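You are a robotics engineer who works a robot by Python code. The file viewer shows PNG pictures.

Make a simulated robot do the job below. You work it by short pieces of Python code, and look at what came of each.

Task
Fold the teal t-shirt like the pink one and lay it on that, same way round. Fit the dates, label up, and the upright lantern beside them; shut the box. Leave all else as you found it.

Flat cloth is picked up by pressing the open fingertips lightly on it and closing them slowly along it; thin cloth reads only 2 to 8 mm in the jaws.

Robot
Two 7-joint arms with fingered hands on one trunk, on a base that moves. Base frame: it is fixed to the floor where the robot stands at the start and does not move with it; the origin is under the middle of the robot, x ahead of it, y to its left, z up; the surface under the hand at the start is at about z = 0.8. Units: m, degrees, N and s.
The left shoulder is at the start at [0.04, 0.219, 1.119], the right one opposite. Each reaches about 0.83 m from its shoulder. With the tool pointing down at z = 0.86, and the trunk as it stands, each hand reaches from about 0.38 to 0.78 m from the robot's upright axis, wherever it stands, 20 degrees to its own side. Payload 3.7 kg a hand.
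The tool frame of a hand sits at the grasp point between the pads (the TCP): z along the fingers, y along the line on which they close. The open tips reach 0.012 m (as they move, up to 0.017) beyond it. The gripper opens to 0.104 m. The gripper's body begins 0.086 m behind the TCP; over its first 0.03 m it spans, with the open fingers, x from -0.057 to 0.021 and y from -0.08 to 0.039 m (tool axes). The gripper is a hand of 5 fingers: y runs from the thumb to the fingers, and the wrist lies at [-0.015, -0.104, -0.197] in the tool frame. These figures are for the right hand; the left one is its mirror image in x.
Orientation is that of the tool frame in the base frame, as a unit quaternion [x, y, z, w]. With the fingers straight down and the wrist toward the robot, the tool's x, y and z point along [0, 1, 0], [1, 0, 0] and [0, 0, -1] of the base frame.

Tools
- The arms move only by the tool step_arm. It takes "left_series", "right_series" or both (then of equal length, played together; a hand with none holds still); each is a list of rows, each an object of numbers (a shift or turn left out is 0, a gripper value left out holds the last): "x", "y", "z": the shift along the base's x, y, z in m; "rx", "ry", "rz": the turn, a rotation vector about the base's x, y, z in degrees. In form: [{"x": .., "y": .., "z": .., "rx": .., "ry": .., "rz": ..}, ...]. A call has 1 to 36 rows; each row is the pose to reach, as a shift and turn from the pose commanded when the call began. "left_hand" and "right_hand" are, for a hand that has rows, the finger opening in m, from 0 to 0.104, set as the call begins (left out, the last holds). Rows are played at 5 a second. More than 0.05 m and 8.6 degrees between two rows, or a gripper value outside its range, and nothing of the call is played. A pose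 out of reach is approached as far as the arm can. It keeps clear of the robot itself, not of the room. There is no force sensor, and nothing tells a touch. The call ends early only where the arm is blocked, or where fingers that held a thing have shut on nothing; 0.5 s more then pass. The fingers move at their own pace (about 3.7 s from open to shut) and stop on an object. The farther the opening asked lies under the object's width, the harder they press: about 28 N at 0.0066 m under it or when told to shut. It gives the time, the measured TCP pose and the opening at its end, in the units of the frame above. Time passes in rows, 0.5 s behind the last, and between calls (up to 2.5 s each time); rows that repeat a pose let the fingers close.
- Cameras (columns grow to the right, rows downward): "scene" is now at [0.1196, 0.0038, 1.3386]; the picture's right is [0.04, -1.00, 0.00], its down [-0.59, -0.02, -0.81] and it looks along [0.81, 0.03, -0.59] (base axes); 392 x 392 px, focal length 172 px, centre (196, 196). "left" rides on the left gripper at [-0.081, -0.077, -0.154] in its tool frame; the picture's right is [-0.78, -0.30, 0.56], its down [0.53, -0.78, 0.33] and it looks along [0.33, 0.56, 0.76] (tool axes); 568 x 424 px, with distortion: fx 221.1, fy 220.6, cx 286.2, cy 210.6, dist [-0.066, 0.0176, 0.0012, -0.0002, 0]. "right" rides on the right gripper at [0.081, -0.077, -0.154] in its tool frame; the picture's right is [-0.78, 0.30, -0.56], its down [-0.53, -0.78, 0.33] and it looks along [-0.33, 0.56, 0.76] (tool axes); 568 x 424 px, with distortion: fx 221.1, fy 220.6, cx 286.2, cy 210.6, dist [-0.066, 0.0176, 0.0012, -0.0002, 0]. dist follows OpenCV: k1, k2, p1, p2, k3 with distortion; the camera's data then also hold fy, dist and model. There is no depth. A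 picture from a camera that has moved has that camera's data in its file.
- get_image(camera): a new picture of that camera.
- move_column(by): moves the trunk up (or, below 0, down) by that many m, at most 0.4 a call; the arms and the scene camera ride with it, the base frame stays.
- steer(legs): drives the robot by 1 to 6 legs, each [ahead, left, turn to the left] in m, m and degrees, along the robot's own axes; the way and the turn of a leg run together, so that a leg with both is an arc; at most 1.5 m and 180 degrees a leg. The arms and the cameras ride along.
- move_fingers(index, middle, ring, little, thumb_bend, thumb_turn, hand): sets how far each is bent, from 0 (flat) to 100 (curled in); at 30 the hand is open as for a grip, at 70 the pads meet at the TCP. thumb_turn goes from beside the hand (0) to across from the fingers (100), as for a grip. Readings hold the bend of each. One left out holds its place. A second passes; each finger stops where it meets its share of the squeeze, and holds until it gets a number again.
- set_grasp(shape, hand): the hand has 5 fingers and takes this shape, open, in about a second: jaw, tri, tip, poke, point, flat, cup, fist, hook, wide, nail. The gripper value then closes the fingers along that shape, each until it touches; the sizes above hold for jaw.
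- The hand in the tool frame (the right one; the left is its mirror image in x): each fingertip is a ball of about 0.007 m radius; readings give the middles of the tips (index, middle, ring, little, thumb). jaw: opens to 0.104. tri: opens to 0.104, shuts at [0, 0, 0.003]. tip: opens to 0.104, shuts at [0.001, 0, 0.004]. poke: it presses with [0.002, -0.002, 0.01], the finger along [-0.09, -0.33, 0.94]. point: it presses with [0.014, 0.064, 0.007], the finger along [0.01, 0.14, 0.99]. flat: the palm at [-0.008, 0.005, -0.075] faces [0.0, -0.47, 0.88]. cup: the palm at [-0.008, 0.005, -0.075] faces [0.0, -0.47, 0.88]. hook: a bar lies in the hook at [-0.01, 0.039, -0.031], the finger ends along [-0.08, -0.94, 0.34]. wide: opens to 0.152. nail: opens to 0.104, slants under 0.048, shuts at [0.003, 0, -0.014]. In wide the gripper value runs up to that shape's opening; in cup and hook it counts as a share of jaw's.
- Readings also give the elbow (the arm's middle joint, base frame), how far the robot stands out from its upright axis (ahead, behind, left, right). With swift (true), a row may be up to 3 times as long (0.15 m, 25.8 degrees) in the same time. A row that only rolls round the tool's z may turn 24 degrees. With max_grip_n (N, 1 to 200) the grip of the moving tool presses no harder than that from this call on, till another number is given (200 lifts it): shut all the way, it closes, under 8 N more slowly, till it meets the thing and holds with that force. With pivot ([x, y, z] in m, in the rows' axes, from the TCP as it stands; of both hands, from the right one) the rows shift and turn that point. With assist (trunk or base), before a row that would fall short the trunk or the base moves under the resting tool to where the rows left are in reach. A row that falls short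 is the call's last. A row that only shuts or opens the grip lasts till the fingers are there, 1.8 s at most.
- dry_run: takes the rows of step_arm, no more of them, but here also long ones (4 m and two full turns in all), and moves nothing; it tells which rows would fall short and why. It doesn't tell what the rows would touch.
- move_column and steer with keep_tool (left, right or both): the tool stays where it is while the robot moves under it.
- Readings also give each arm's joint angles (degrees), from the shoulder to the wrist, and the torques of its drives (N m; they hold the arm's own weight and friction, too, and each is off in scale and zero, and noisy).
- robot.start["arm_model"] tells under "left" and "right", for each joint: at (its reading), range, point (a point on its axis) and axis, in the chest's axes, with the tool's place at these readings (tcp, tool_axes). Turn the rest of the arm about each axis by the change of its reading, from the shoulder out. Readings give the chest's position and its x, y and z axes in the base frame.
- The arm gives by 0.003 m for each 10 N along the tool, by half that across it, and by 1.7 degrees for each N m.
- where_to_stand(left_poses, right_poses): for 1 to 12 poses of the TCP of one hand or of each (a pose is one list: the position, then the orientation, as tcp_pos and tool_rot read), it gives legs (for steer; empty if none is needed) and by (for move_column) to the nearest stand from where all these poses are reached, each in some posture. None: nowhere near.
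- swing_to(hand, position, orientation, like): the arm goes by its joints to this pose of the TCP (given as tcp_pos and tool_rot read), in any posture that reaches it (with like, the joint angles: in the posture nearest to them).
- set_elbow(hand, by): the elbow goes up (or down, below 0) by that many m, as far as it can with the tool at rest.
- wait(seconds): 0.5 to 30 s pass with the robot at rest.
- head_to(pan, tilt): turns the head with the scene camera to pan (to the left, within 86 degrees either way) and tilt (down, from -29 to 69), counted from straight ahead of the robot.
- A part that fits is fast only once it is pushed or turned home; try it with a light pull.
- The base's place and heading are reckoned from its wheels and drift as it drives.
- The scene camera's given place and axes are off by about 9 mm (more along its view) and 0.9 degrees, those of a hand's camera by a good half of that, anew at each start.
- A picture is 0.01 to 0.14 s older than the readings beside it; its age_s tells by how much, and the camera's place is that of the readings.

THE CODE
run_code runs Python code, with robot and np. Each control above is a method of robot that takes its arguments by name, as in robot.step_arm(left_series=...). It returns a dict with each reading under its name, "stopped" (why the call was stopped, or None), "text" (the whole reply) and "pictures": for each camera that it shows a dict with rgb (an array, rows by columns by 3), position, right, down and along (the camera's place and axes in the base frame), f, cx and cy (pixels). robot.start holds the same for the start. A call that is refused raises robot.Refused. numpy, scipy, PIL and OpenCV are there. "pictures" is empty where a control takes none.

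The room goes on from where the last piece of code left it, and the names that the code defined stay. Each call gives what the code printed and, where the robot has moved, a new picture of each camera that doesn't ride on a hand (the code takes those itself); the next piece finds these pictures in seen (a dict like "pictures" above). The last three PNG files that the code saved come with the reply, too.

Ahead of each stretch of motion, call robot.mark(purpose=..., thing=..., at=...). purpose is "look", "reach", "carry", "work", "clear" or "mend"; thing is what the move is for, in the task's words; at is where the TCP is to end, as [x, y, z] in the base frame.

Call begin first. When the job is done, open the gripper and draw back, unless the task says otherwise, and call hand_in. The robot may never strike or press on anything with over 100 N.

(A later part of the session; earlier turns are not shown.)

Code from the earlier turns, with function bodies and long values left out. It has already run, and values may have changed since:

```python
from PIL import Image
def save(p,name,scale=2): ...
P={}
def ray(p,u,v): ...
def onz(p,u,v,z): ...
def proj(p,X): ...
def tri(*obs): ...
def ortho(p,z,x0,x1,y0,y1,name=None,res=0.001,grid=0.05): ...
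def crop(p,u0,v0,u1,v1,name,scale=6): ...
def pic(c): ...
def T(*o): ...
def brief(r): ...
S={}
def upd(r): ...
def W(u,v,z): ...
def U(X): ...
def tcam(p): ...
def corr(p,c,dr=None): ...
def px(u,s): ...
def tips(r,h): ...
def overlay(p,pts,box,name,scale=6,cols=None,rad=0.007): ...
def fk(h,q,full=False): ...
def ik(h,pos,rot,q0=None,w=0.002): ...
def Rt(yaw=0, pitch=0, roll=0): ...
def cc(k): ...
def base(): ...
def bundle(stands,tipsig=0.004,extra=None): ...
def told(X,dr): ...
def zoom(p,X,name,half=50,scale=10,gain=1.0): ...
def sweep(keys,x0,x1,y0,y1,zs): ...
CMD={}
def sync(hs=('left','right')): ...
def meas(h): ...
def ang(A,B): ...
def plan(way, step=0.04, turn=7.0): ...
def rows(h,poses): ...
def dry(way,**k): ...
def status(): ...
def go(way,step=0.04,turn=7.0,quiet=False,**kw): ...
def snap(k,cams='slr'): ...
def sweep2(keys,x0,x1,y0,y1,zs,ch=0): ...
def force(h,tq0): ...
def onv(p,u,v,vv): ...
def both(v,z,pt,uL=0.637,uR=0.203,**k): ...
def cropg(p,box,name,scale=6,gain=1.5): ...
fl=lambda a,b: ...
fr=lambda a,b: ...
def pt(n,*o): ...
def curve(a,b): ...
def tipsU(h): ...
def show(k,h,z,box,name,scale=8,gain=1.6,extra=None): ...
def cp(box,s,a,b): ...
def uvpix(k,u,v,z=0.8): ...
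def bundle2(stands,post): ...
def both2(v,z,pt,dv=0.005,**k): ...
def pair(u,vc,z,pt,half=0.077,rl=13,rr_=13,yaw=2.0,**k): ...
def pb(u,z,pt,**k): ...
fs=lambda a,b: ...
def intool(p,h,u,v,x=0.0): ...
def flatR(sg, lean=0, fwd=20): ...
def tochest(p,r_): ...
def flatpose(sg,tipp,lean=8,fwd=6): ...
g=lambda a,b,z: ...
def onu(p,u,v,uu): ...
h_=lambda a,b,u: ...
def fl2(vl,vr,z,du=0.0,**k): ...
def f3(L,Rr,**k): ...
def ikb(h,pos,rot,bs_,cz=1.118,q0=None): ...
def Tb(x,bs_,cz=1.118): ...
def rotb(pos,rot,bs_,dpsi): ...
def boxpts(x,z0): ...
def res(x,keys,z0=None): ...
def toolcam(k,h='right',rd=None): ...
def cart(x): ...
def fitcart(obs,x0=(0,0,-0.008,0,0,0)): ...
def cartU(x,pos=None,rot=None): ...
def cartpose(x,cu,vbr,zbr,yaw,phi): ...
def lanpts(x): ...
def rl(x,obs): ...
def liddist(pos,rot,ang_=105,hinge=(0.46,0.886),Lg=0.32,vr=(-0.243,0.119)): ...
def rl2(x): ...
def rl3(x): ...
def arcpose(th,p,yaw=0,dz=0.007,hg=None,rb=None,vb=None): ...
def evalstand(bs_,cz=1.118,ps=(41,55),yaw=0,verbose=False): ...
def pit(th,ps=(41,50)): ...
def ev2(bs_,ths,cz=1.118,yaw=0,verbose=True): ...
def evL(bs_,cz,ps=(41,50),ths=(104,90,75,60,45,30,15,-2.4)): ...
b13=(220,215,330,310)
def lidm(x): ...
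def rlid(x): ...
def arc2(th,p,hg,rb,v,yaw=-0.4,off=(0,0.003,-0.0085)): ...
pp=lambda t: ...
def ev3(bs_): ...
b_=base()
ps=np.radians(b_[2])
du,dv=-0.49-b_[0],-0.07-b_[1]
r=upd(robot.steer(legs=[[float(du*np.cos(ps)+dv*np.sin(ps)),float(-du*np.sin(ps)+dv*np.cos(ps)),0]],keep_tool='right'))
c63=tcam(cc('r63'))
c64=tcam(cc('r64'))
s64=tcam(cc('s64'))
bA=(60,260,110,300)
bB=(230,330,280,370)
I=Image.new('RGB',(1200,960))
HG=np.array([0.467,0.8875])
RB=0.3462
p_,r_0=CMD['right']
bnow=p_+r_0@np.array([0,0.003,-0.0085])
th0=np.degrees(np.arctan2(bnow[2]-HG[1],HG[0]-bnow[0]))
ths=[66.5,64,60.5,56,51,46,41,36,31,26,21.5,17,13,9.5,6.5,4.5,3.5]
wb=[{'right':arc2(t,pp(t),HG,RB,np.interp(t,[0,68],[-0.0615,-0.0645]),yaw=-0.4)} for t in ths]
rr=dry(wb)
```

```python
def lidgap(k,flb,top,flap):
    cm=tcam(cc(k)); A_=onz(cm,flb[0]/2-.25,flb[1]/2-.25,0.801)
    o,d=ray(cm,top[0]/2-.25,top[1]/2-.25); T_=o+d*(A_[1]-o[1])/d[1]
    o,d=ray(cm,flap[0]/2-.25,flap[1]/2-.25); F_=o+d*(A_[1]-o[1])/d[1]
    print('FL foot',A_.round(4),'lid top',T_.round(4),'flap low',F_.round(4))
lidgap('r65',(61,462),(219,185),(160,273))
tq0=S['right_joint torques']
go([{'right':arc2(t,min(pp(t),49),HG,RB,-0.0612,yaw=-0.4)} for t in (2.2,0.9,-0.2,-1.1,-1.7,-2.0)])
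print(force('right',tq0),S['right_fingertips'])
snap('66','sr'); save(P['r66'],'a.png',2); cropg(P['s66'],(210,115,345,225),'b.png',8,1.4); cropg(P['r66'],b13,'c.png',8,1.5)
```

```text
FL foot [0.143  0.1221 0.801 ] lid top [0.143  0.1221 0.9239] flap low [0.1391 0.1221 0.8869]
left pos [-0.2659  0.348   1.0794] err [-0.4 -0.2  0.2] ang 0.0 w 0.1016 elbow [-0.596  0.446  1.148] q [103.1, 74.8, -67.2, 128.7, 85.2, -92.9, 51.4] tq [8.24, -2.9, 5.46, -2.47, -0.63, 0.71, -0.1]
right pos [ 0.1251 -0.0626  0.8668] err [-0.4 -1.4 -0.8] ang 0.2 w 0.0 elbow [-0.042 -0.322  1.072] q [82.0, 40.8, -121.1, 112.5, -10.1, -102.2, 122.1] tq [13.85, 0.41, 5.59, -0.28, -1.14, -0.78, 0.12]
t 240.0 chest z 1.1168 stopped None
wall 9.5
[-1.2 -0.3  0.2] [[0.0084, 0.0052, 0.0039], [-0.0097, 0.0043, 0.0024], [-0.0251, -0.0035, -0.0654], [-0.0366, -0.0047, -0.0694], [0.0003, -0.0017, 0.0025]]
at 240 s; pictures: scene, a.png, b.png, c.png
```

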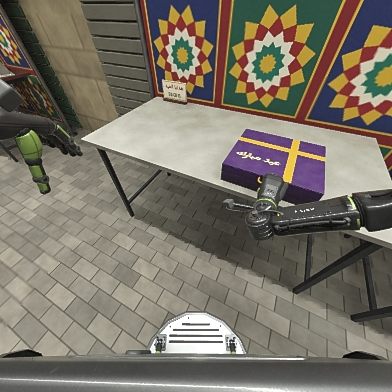

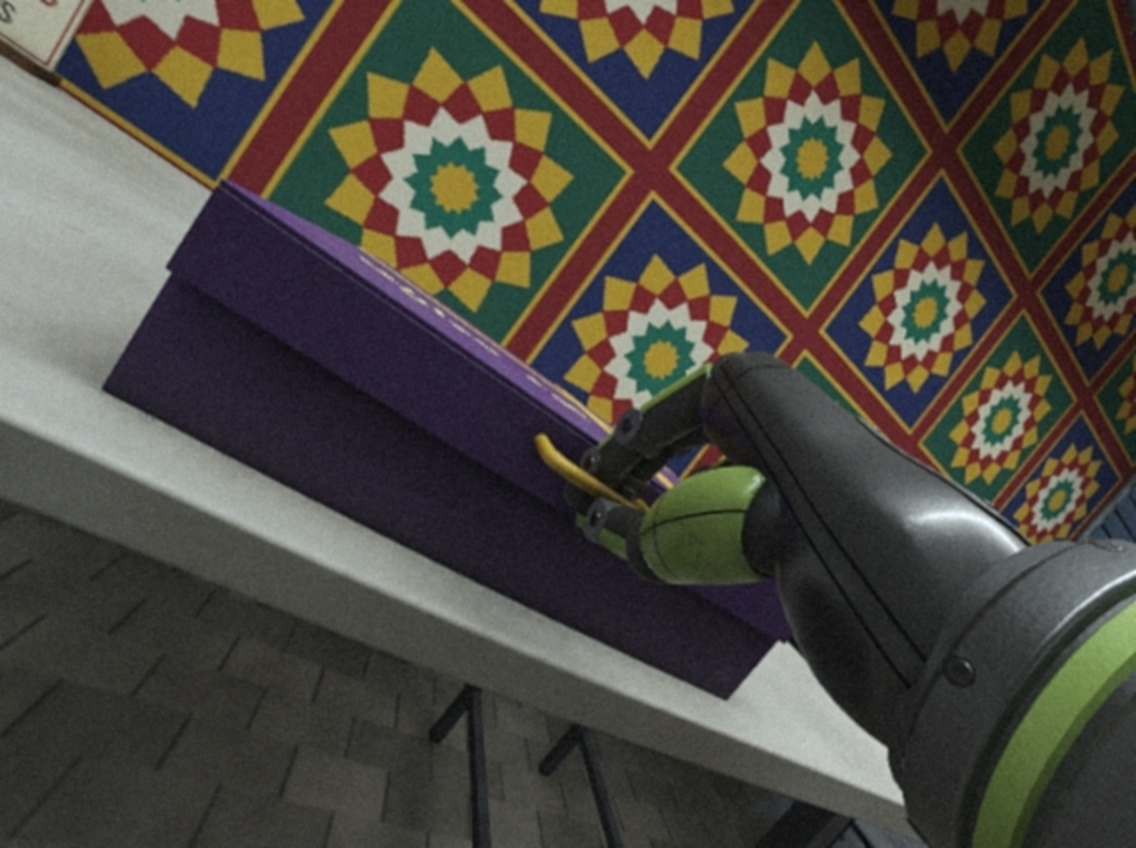

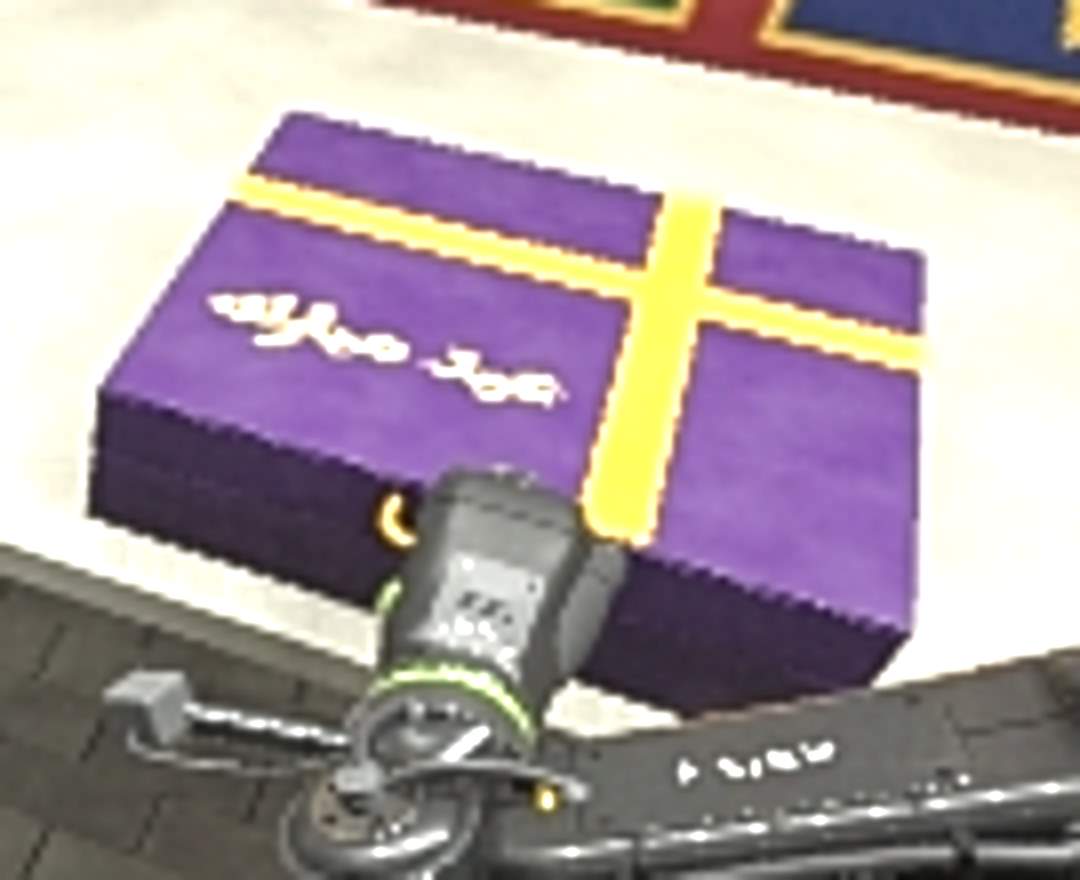

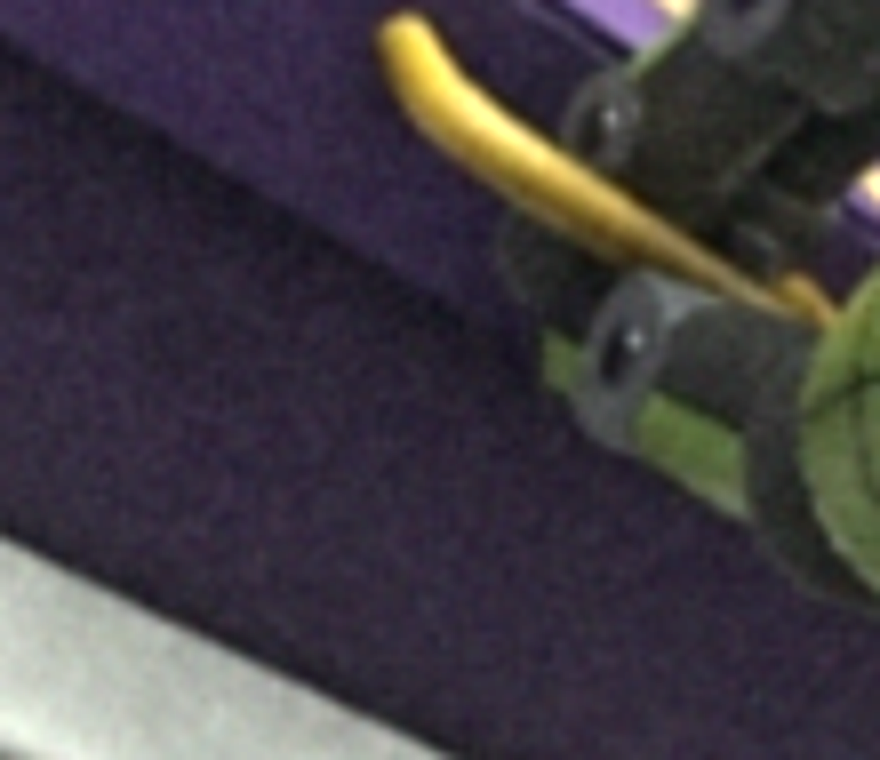

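```python
lidgap('r66',(103,387),(222,178),(166,266))
tq0=S['right_joint torques']; p_=CMD['right'][0]
go([{'right':(p_+[0.0005,0,-0.005],None),'n':2}])
print(force('right',tq0),S['right_fingertips'])
snap('67','sr')
bx=(40,75,140,205); I=Image.new('RGB',(1400,910))
for i,k in enumerate(('r66','r67')): cropg(P[k],bx,'t.png',7,2.0); I.paste(Image.open('t.png'),(700*i,0))
I.save('a.png'); cropg(P['r67'],b13,'c.png',8,1.5)
```

```text
FL foot [0.1451 0.1226 0.801 ] lid top [0.1422 0.1226 0.8919] flap low [0.1408 0.1226 0.8549]
left pos [-0.2659  0.348   1.0795] err [-0.4 -0.2  0.3] ang 0.0 w 0.1016 elbow [-0.596  0.446  1.148] q [103.1, 74.8, -67.2, 128.6, 85.1, -92.9, 51.4] tq [8.49, -2.87, 5.48, -2.23, -0.55, 0.7, -0.06]
right pos [ 0.1252 -0.0624  0.8633] err [-0.7 -1.2  0.7] ang 0.1 w 0.0 elbow [-0.043 -0.32   1.07 ] q [81.4, 40.6, -121.2, 111.9, -10.5, -102.2, 122.4] tq [13.12, 0.3, 5.05, -0.17, -0.95, -0.56, 0.12]
t 240.7 chest z 1.1169 stopped None
wall 6.9
[ 0.  -0.2  1.5] [[0.0084, 0.0052, 0.0039], [-0.0097, 0.0043, 0.0024], [-0.0251, -0.0035, -0.0654], [-0.0366, -0.0047, -0.0694], [0.0003, -0.0017, 0.0025]]
at 241 s; pictures: scene, t.png, a.png, c.png
```

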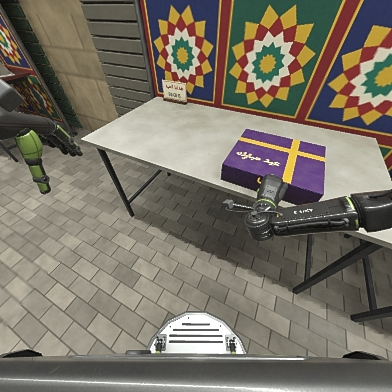

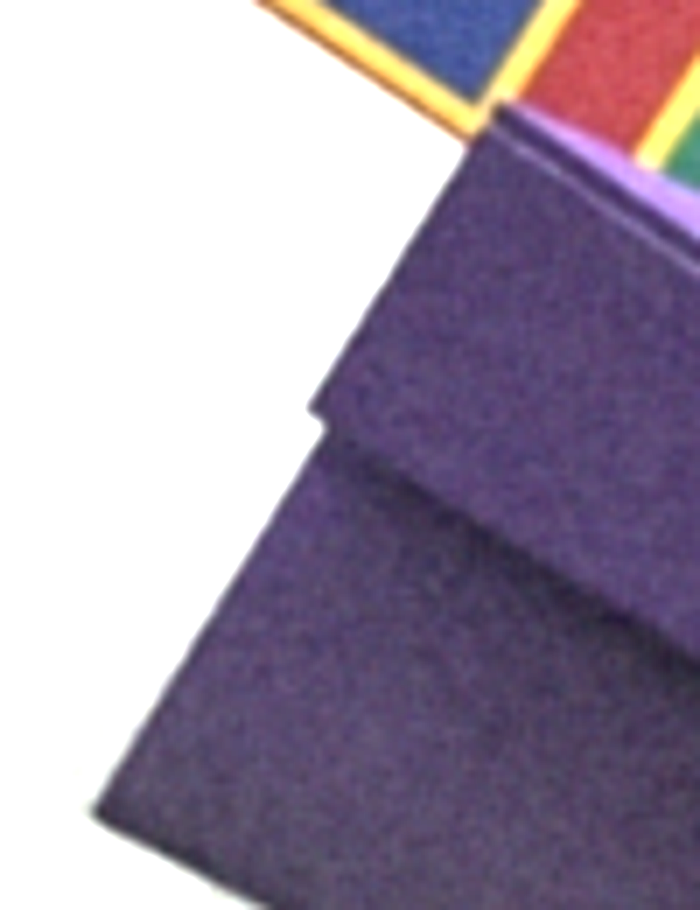

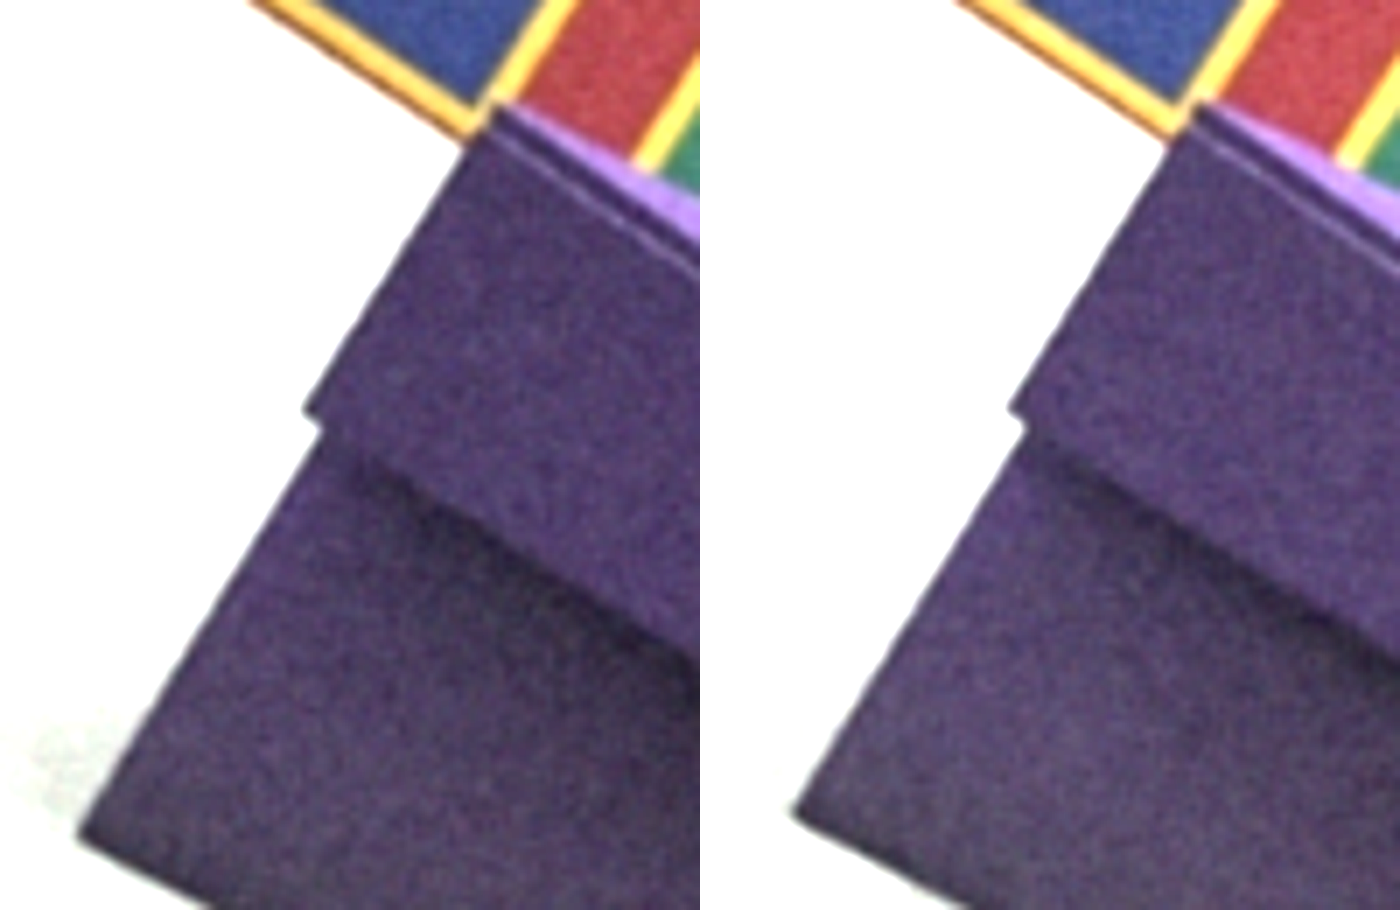

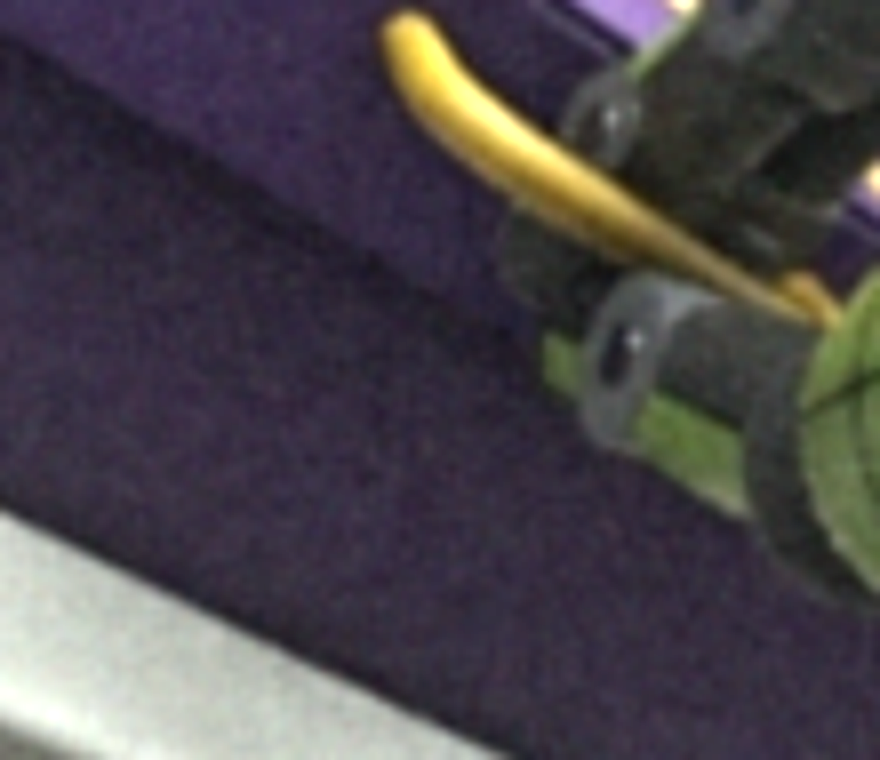

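```python
lidgap('r67',((40+94/7)*2,(75+812/7)*2),((40+500/7)*2,(75+100/7)*2),((40+308/7)*2,(75+408/7)*2))
p_=CMD['right'][0]
go([{'right':(p_+[0.0005,0,-0.005],None),'n':2}])
print(force('right',tq0),S['right_fingertips'])
snap('68','sr')
I=Image.new('RGB',(1400,910))
for i,k in enumerate(('r67','r68')): cropg(P[k],bx,'t.png',7,2.0); I.paste(Image.open('t.png'),(700*i,0))
I.save('a.png')
```

```text
FL foot [0.1443 0.122  0.801 ] lid top [0.1415 0.122  0.8889] flap low [0.1407 0.122  0.8521]
left pos [-0.2661  0.3481  1.0793] err [-0.6 -0.1  0.1] ang 0.1 w 0.1016 elbow [-0.596  0.446  1.148] q [103.1, 74.8, -67.2, 128.7, 85.1, -92.9, 51.4] tq [8.4, -2.45, 5.58, -1.9, -0.49, 0.68, -0.04]
right pos [ 0.1257 -0.0615  0.8598] err [-0.8 -0.3  2.2] ang 0.3 w 0.0 elbow [-0.042 -0.32   1.067] q [80.8, 40.4, -121.1, 111.2, -11.0, -102.0, 122.9] tq [11.96, 1.27, 4.37, -0.23, -0.38, -0.49, 0.01]
t 241.4 chest z 1.1167 stopped None
wall 6.4
[1.2 1.3 3.1] [[0.0084, 0.0052, 0.0039], [-0.0087, 0.0031, 0.0018], [-0.0251, -0.0035, -0.0654], [-0.0366, -0.0047, -0.0694], [0.0003, -0.0017, 0.0025]]
at 241 s; pictures: scene, t.png, a.png
```

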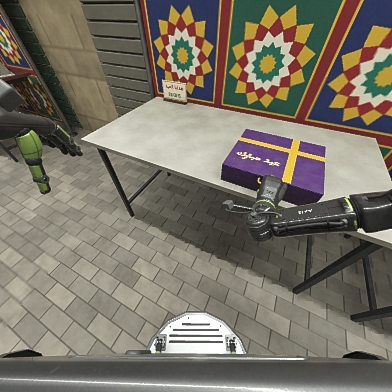

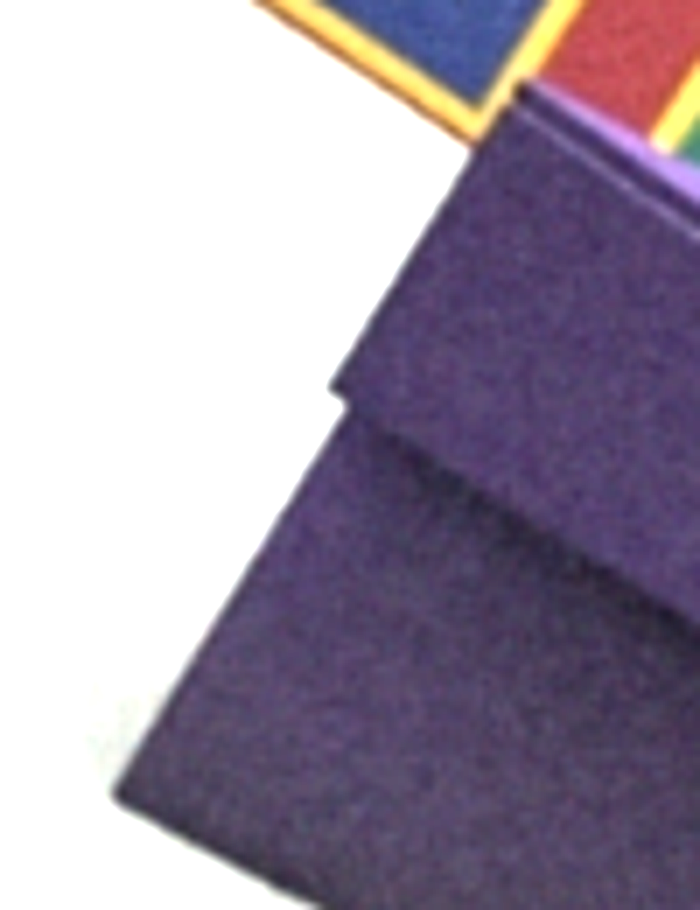

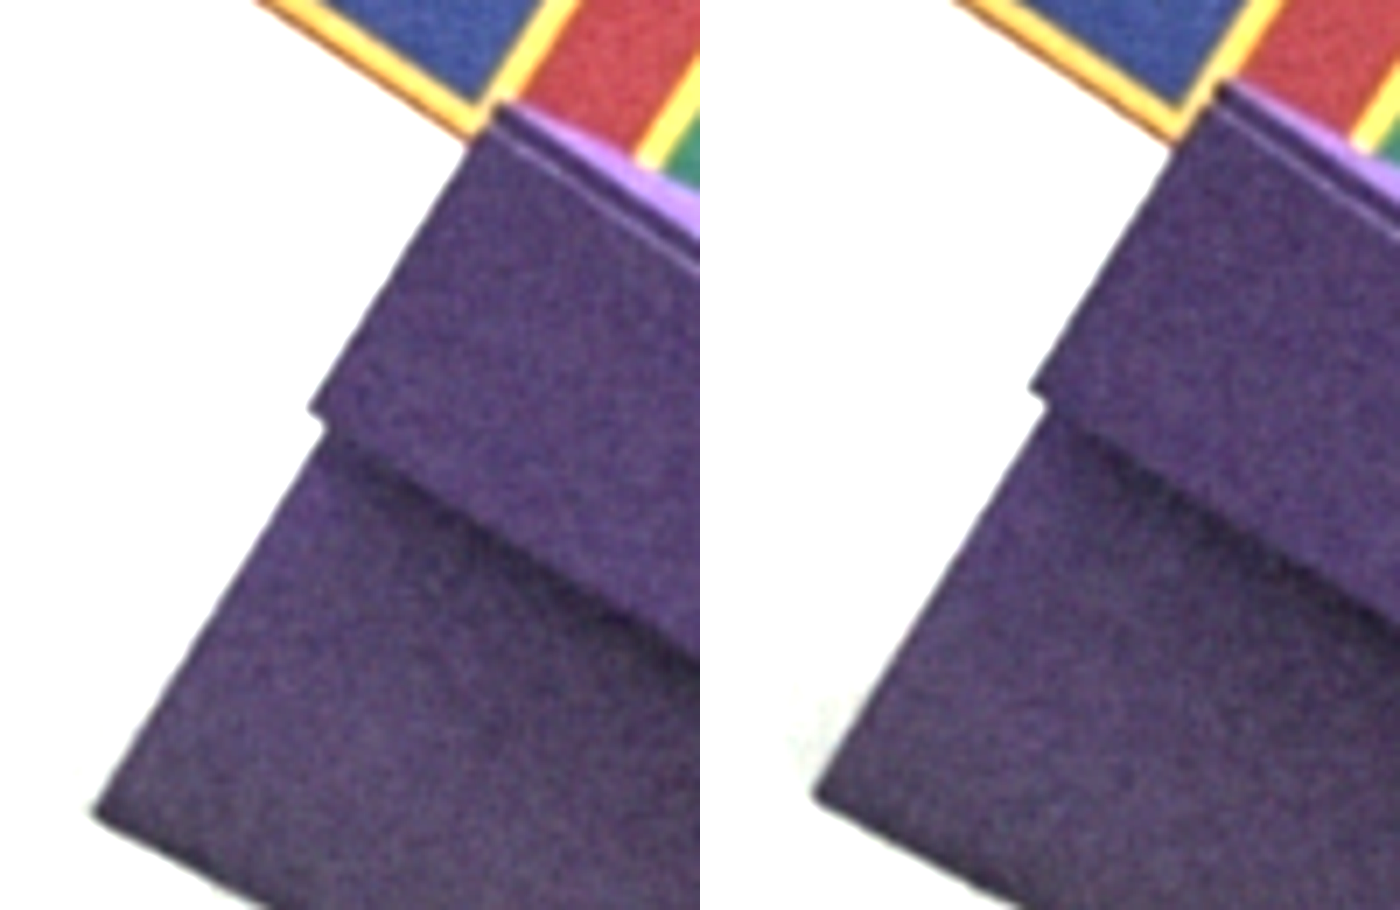

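```python
robot.mark(purpose='clear',thing='box lid',at=list(W(0.0,-0.2,0.98)))
p_,r_0=CMD['right']
pn=p_+[-0.003,0,0.0065]
wz=[{'right':(pn,None),'n':3},{'right':(pn-0.012*r_0[:,2]+0.002*r_0[:,1],None),'n':2},{'right':(pn-0.035*r_0[:,2]+0.003*r_0[:,1],None),'n':2}]
dry(wz+[{'right':((0.02,-0.2,0.97),Rt(10,30,0))}])
go(wz,right_hand=0.021)
snap('69','sr'); save(P['r69'],'a.png',2)
```

```text
12 rows: right hand would fall short: row 11, 12 (row 11: joint 4 at its end (1 is at the shoulder); short by 0.032 m and 4.0 degrees; the last pose is in reach with the trunk moved by -0.2 m; with assist the robot looks for a place from which the rows are in reach)
right fingertips at the last pose, as now bent (base frame): [[0.056, -0.186, 0.969], [0.059, -0.203, 0.969], [0.027, -0.231, 1.024], [0.028, -0.243, 1.028], [0.052, -0.196, 0.967]]
left pos [-0.2652  0.3478  1.0797] err [ 0.2 -0.3  0.5] ang 0.0 w 0.1016 elbow [-0.596  0.445  1.147] q [103.2, 74.7, -67.2, 128.6, 85.2, -93.0, 51.4] tq [8.36, -3.12, 5.56, -2.23, -0.58, 0.67, -0.08]
right pos [ 0.0987 -0.0633  0.8889] err [-0.3 -2.2 -0.4] ang 0.2 w 0.0208 elbow [-0.041 -0.324  1.08 ] q [84.0, 41.4, -120.7, 119.6, -8.9, -107.8, 120.0] tq [12.98, 0.25, 4.86, 0.97, -0.88, -0.68, 0.04]
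t 243.2 chest z 1.1162 stopped None
wall 11.9
at 243 s; pictures: scene, a.png
```

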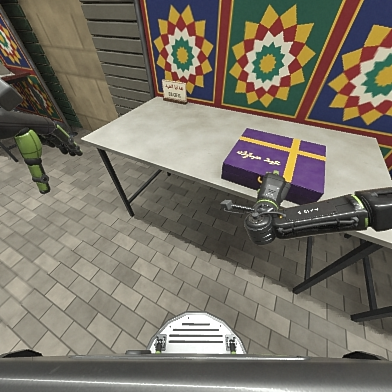

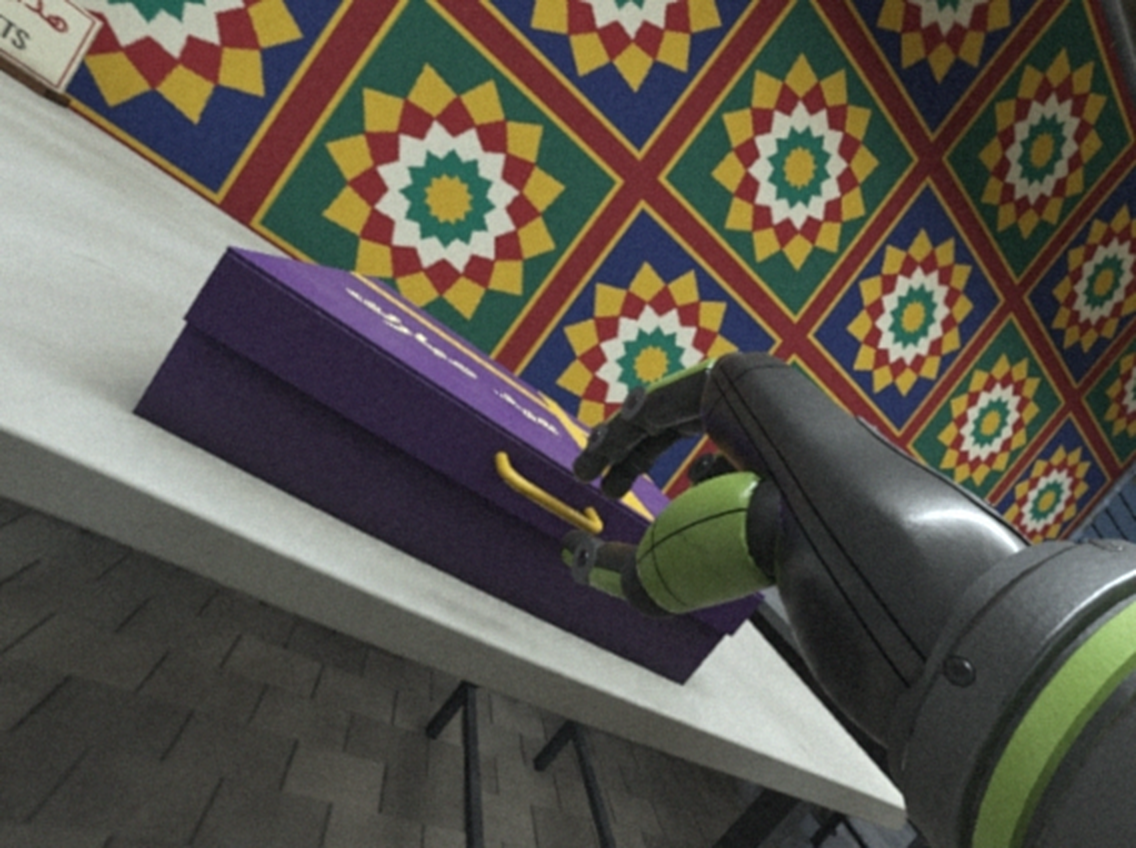

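```python
wz=[{'right':((0.08,-0.11,0.925),Rt(4,42,0))},{'right':((0.08,-0.25,0.965),Rt(16,30,0))},{'right':((0.09,-0.42,0.98),Rt(32,22,0))}]
rr=dry(wz)
if 'every row is in reach' in rr['text']:
    robot.mark(purpose='clear',thing='box',at=list(W(0.09,-0.42,0.98)))
    go(wz,right_hand=0.1)
    snap('70'); save(P['r70'],'a.png',2); save(P['s70'],'b.png',3)
```

```text
11 rows: every row is in reach
right fingertips at the last pose, as now bent (base frame): [[0.167, -0.383, 0.983], [0.178, -0.396, 0.983], [0.154, -0.438, 1.028], [0.159, -0.448, 1.034], [0.146, -0.412, 0.97]]
left pos [-0.266   0.3462  1.0802] err [-0.5 -2.   1. ] ang 0.2 w 0.1016 elbow [-0.596  0.445  1.148] q [103.5, 74.8, -67.7, 128.6, 85.2, -92.8, 51.4] tq [8.69, -2.77, 5.67, -2.21, -0.51, 0.69, -0.02]
right pos [ 0.089  -0.4216  0.9797] err [-1.  -1.6 -0.3] ang 0.3 w 0.0969 elbow [-0.337 -0.576  1.114] q [91.4, 117.9, -89.5, 105.3, 115.7, -36.8, -30.3] tq [0.16, -1.47, 7.08, 0.18, 0.28, 0.9, 0.07]
t 246.6 chest z 1.1167 stopped None
wall 2.8
at 247 s; pictures: scene, a.png, b.png
```

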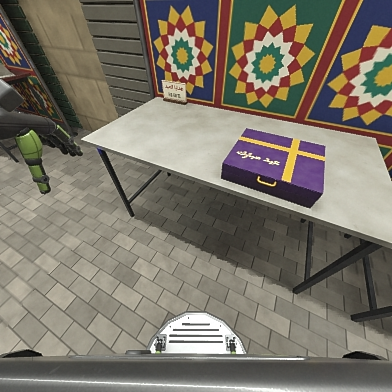

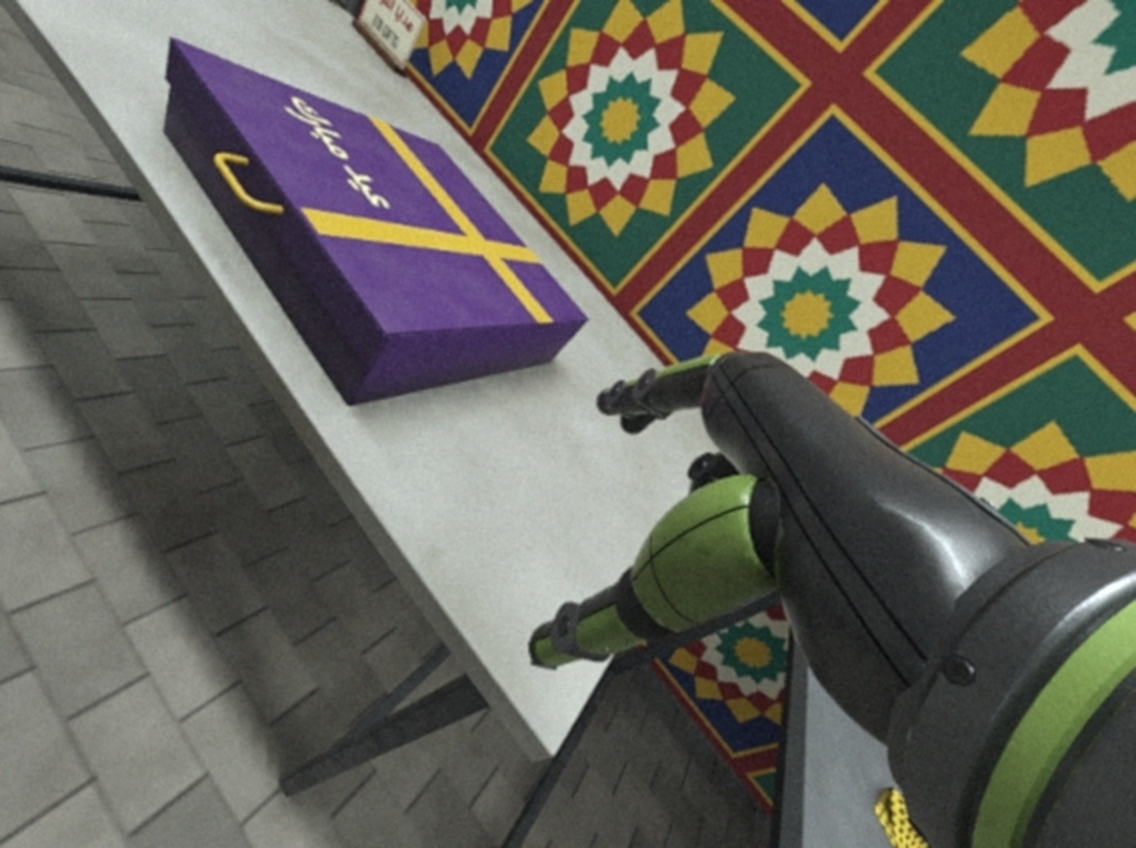

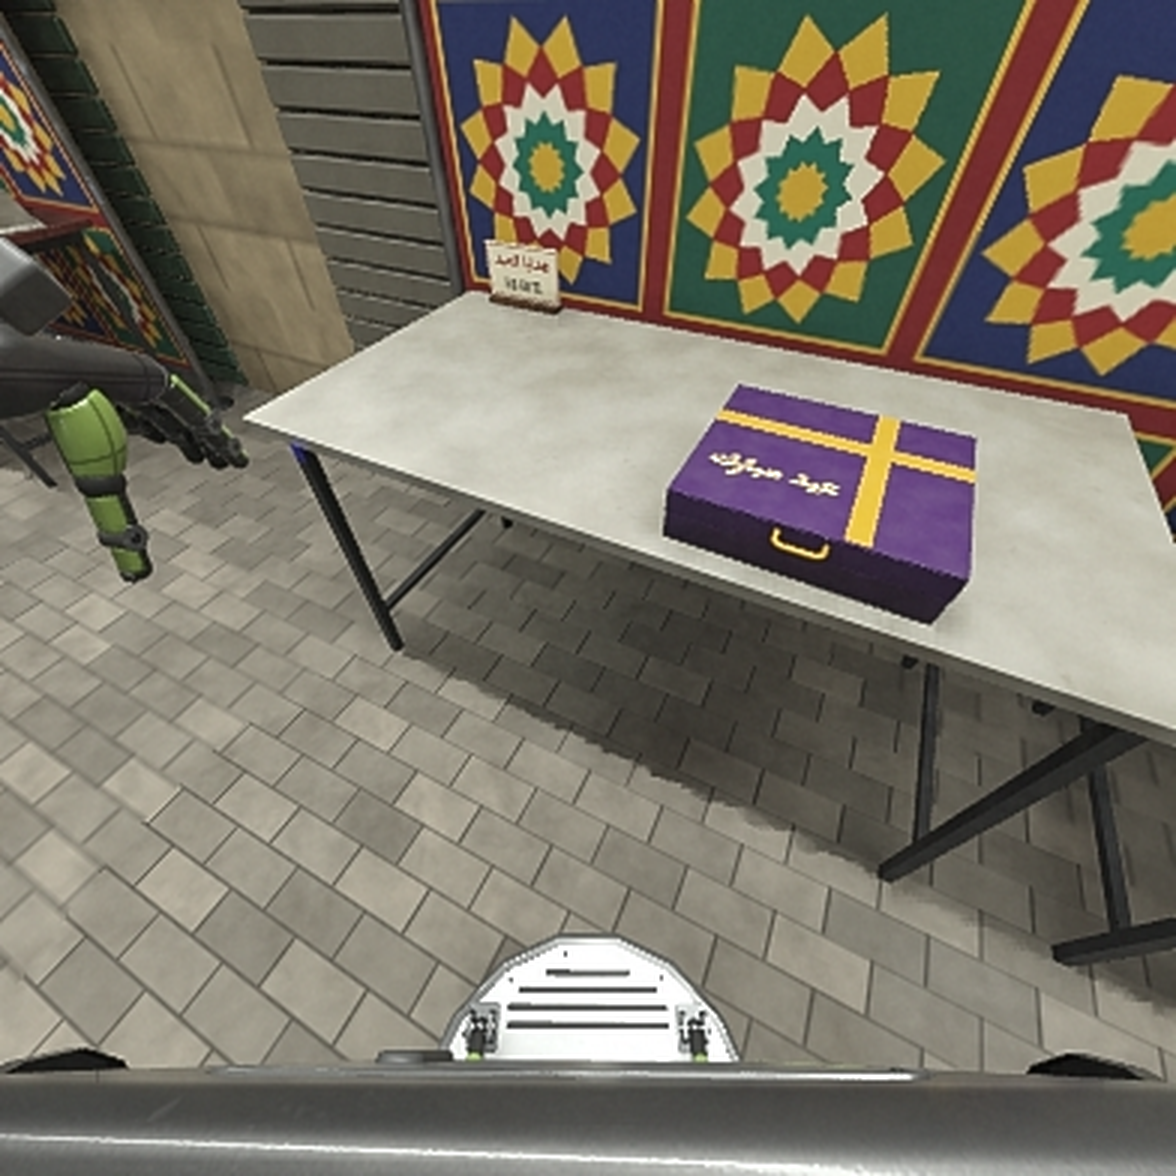

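```python
bz=(165,145,305,215); cropg(P['r70'],bz,'a.png',9,2.0)
c70=tcam(cc('r70'))
for n,b_,t_ in [('front',(351,405),(386,333)),('back',(553,361),(587,318))]:
    A_=onz(c70,b_[0]/2-.25,b_[1]/2-.25,0.801); o,d=ray(c70,t_[0]/2-.25,t_[1]/2-.25); print(n,A_.round(4),(o+d*(A_[1]-o[1])/d[1]).round(4))
```

```text
front [ 0.1545 -0.2341  0.801 ] [ 0.1481 -0.2341  0.8883]
back [ 0.4868 -0.2354  0.801 ] [ 0.4711 -0.2354  0.8907]
at 247 s; pictures: a.png
```

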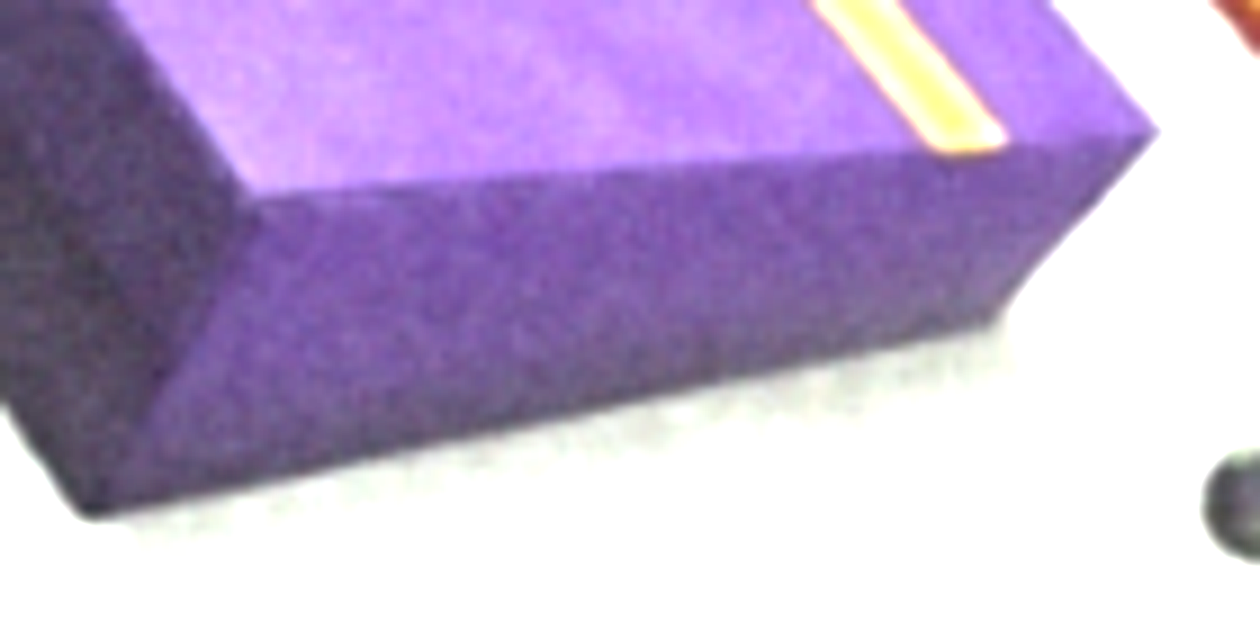

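Request:
hand_in()

```text
Handed in.
```

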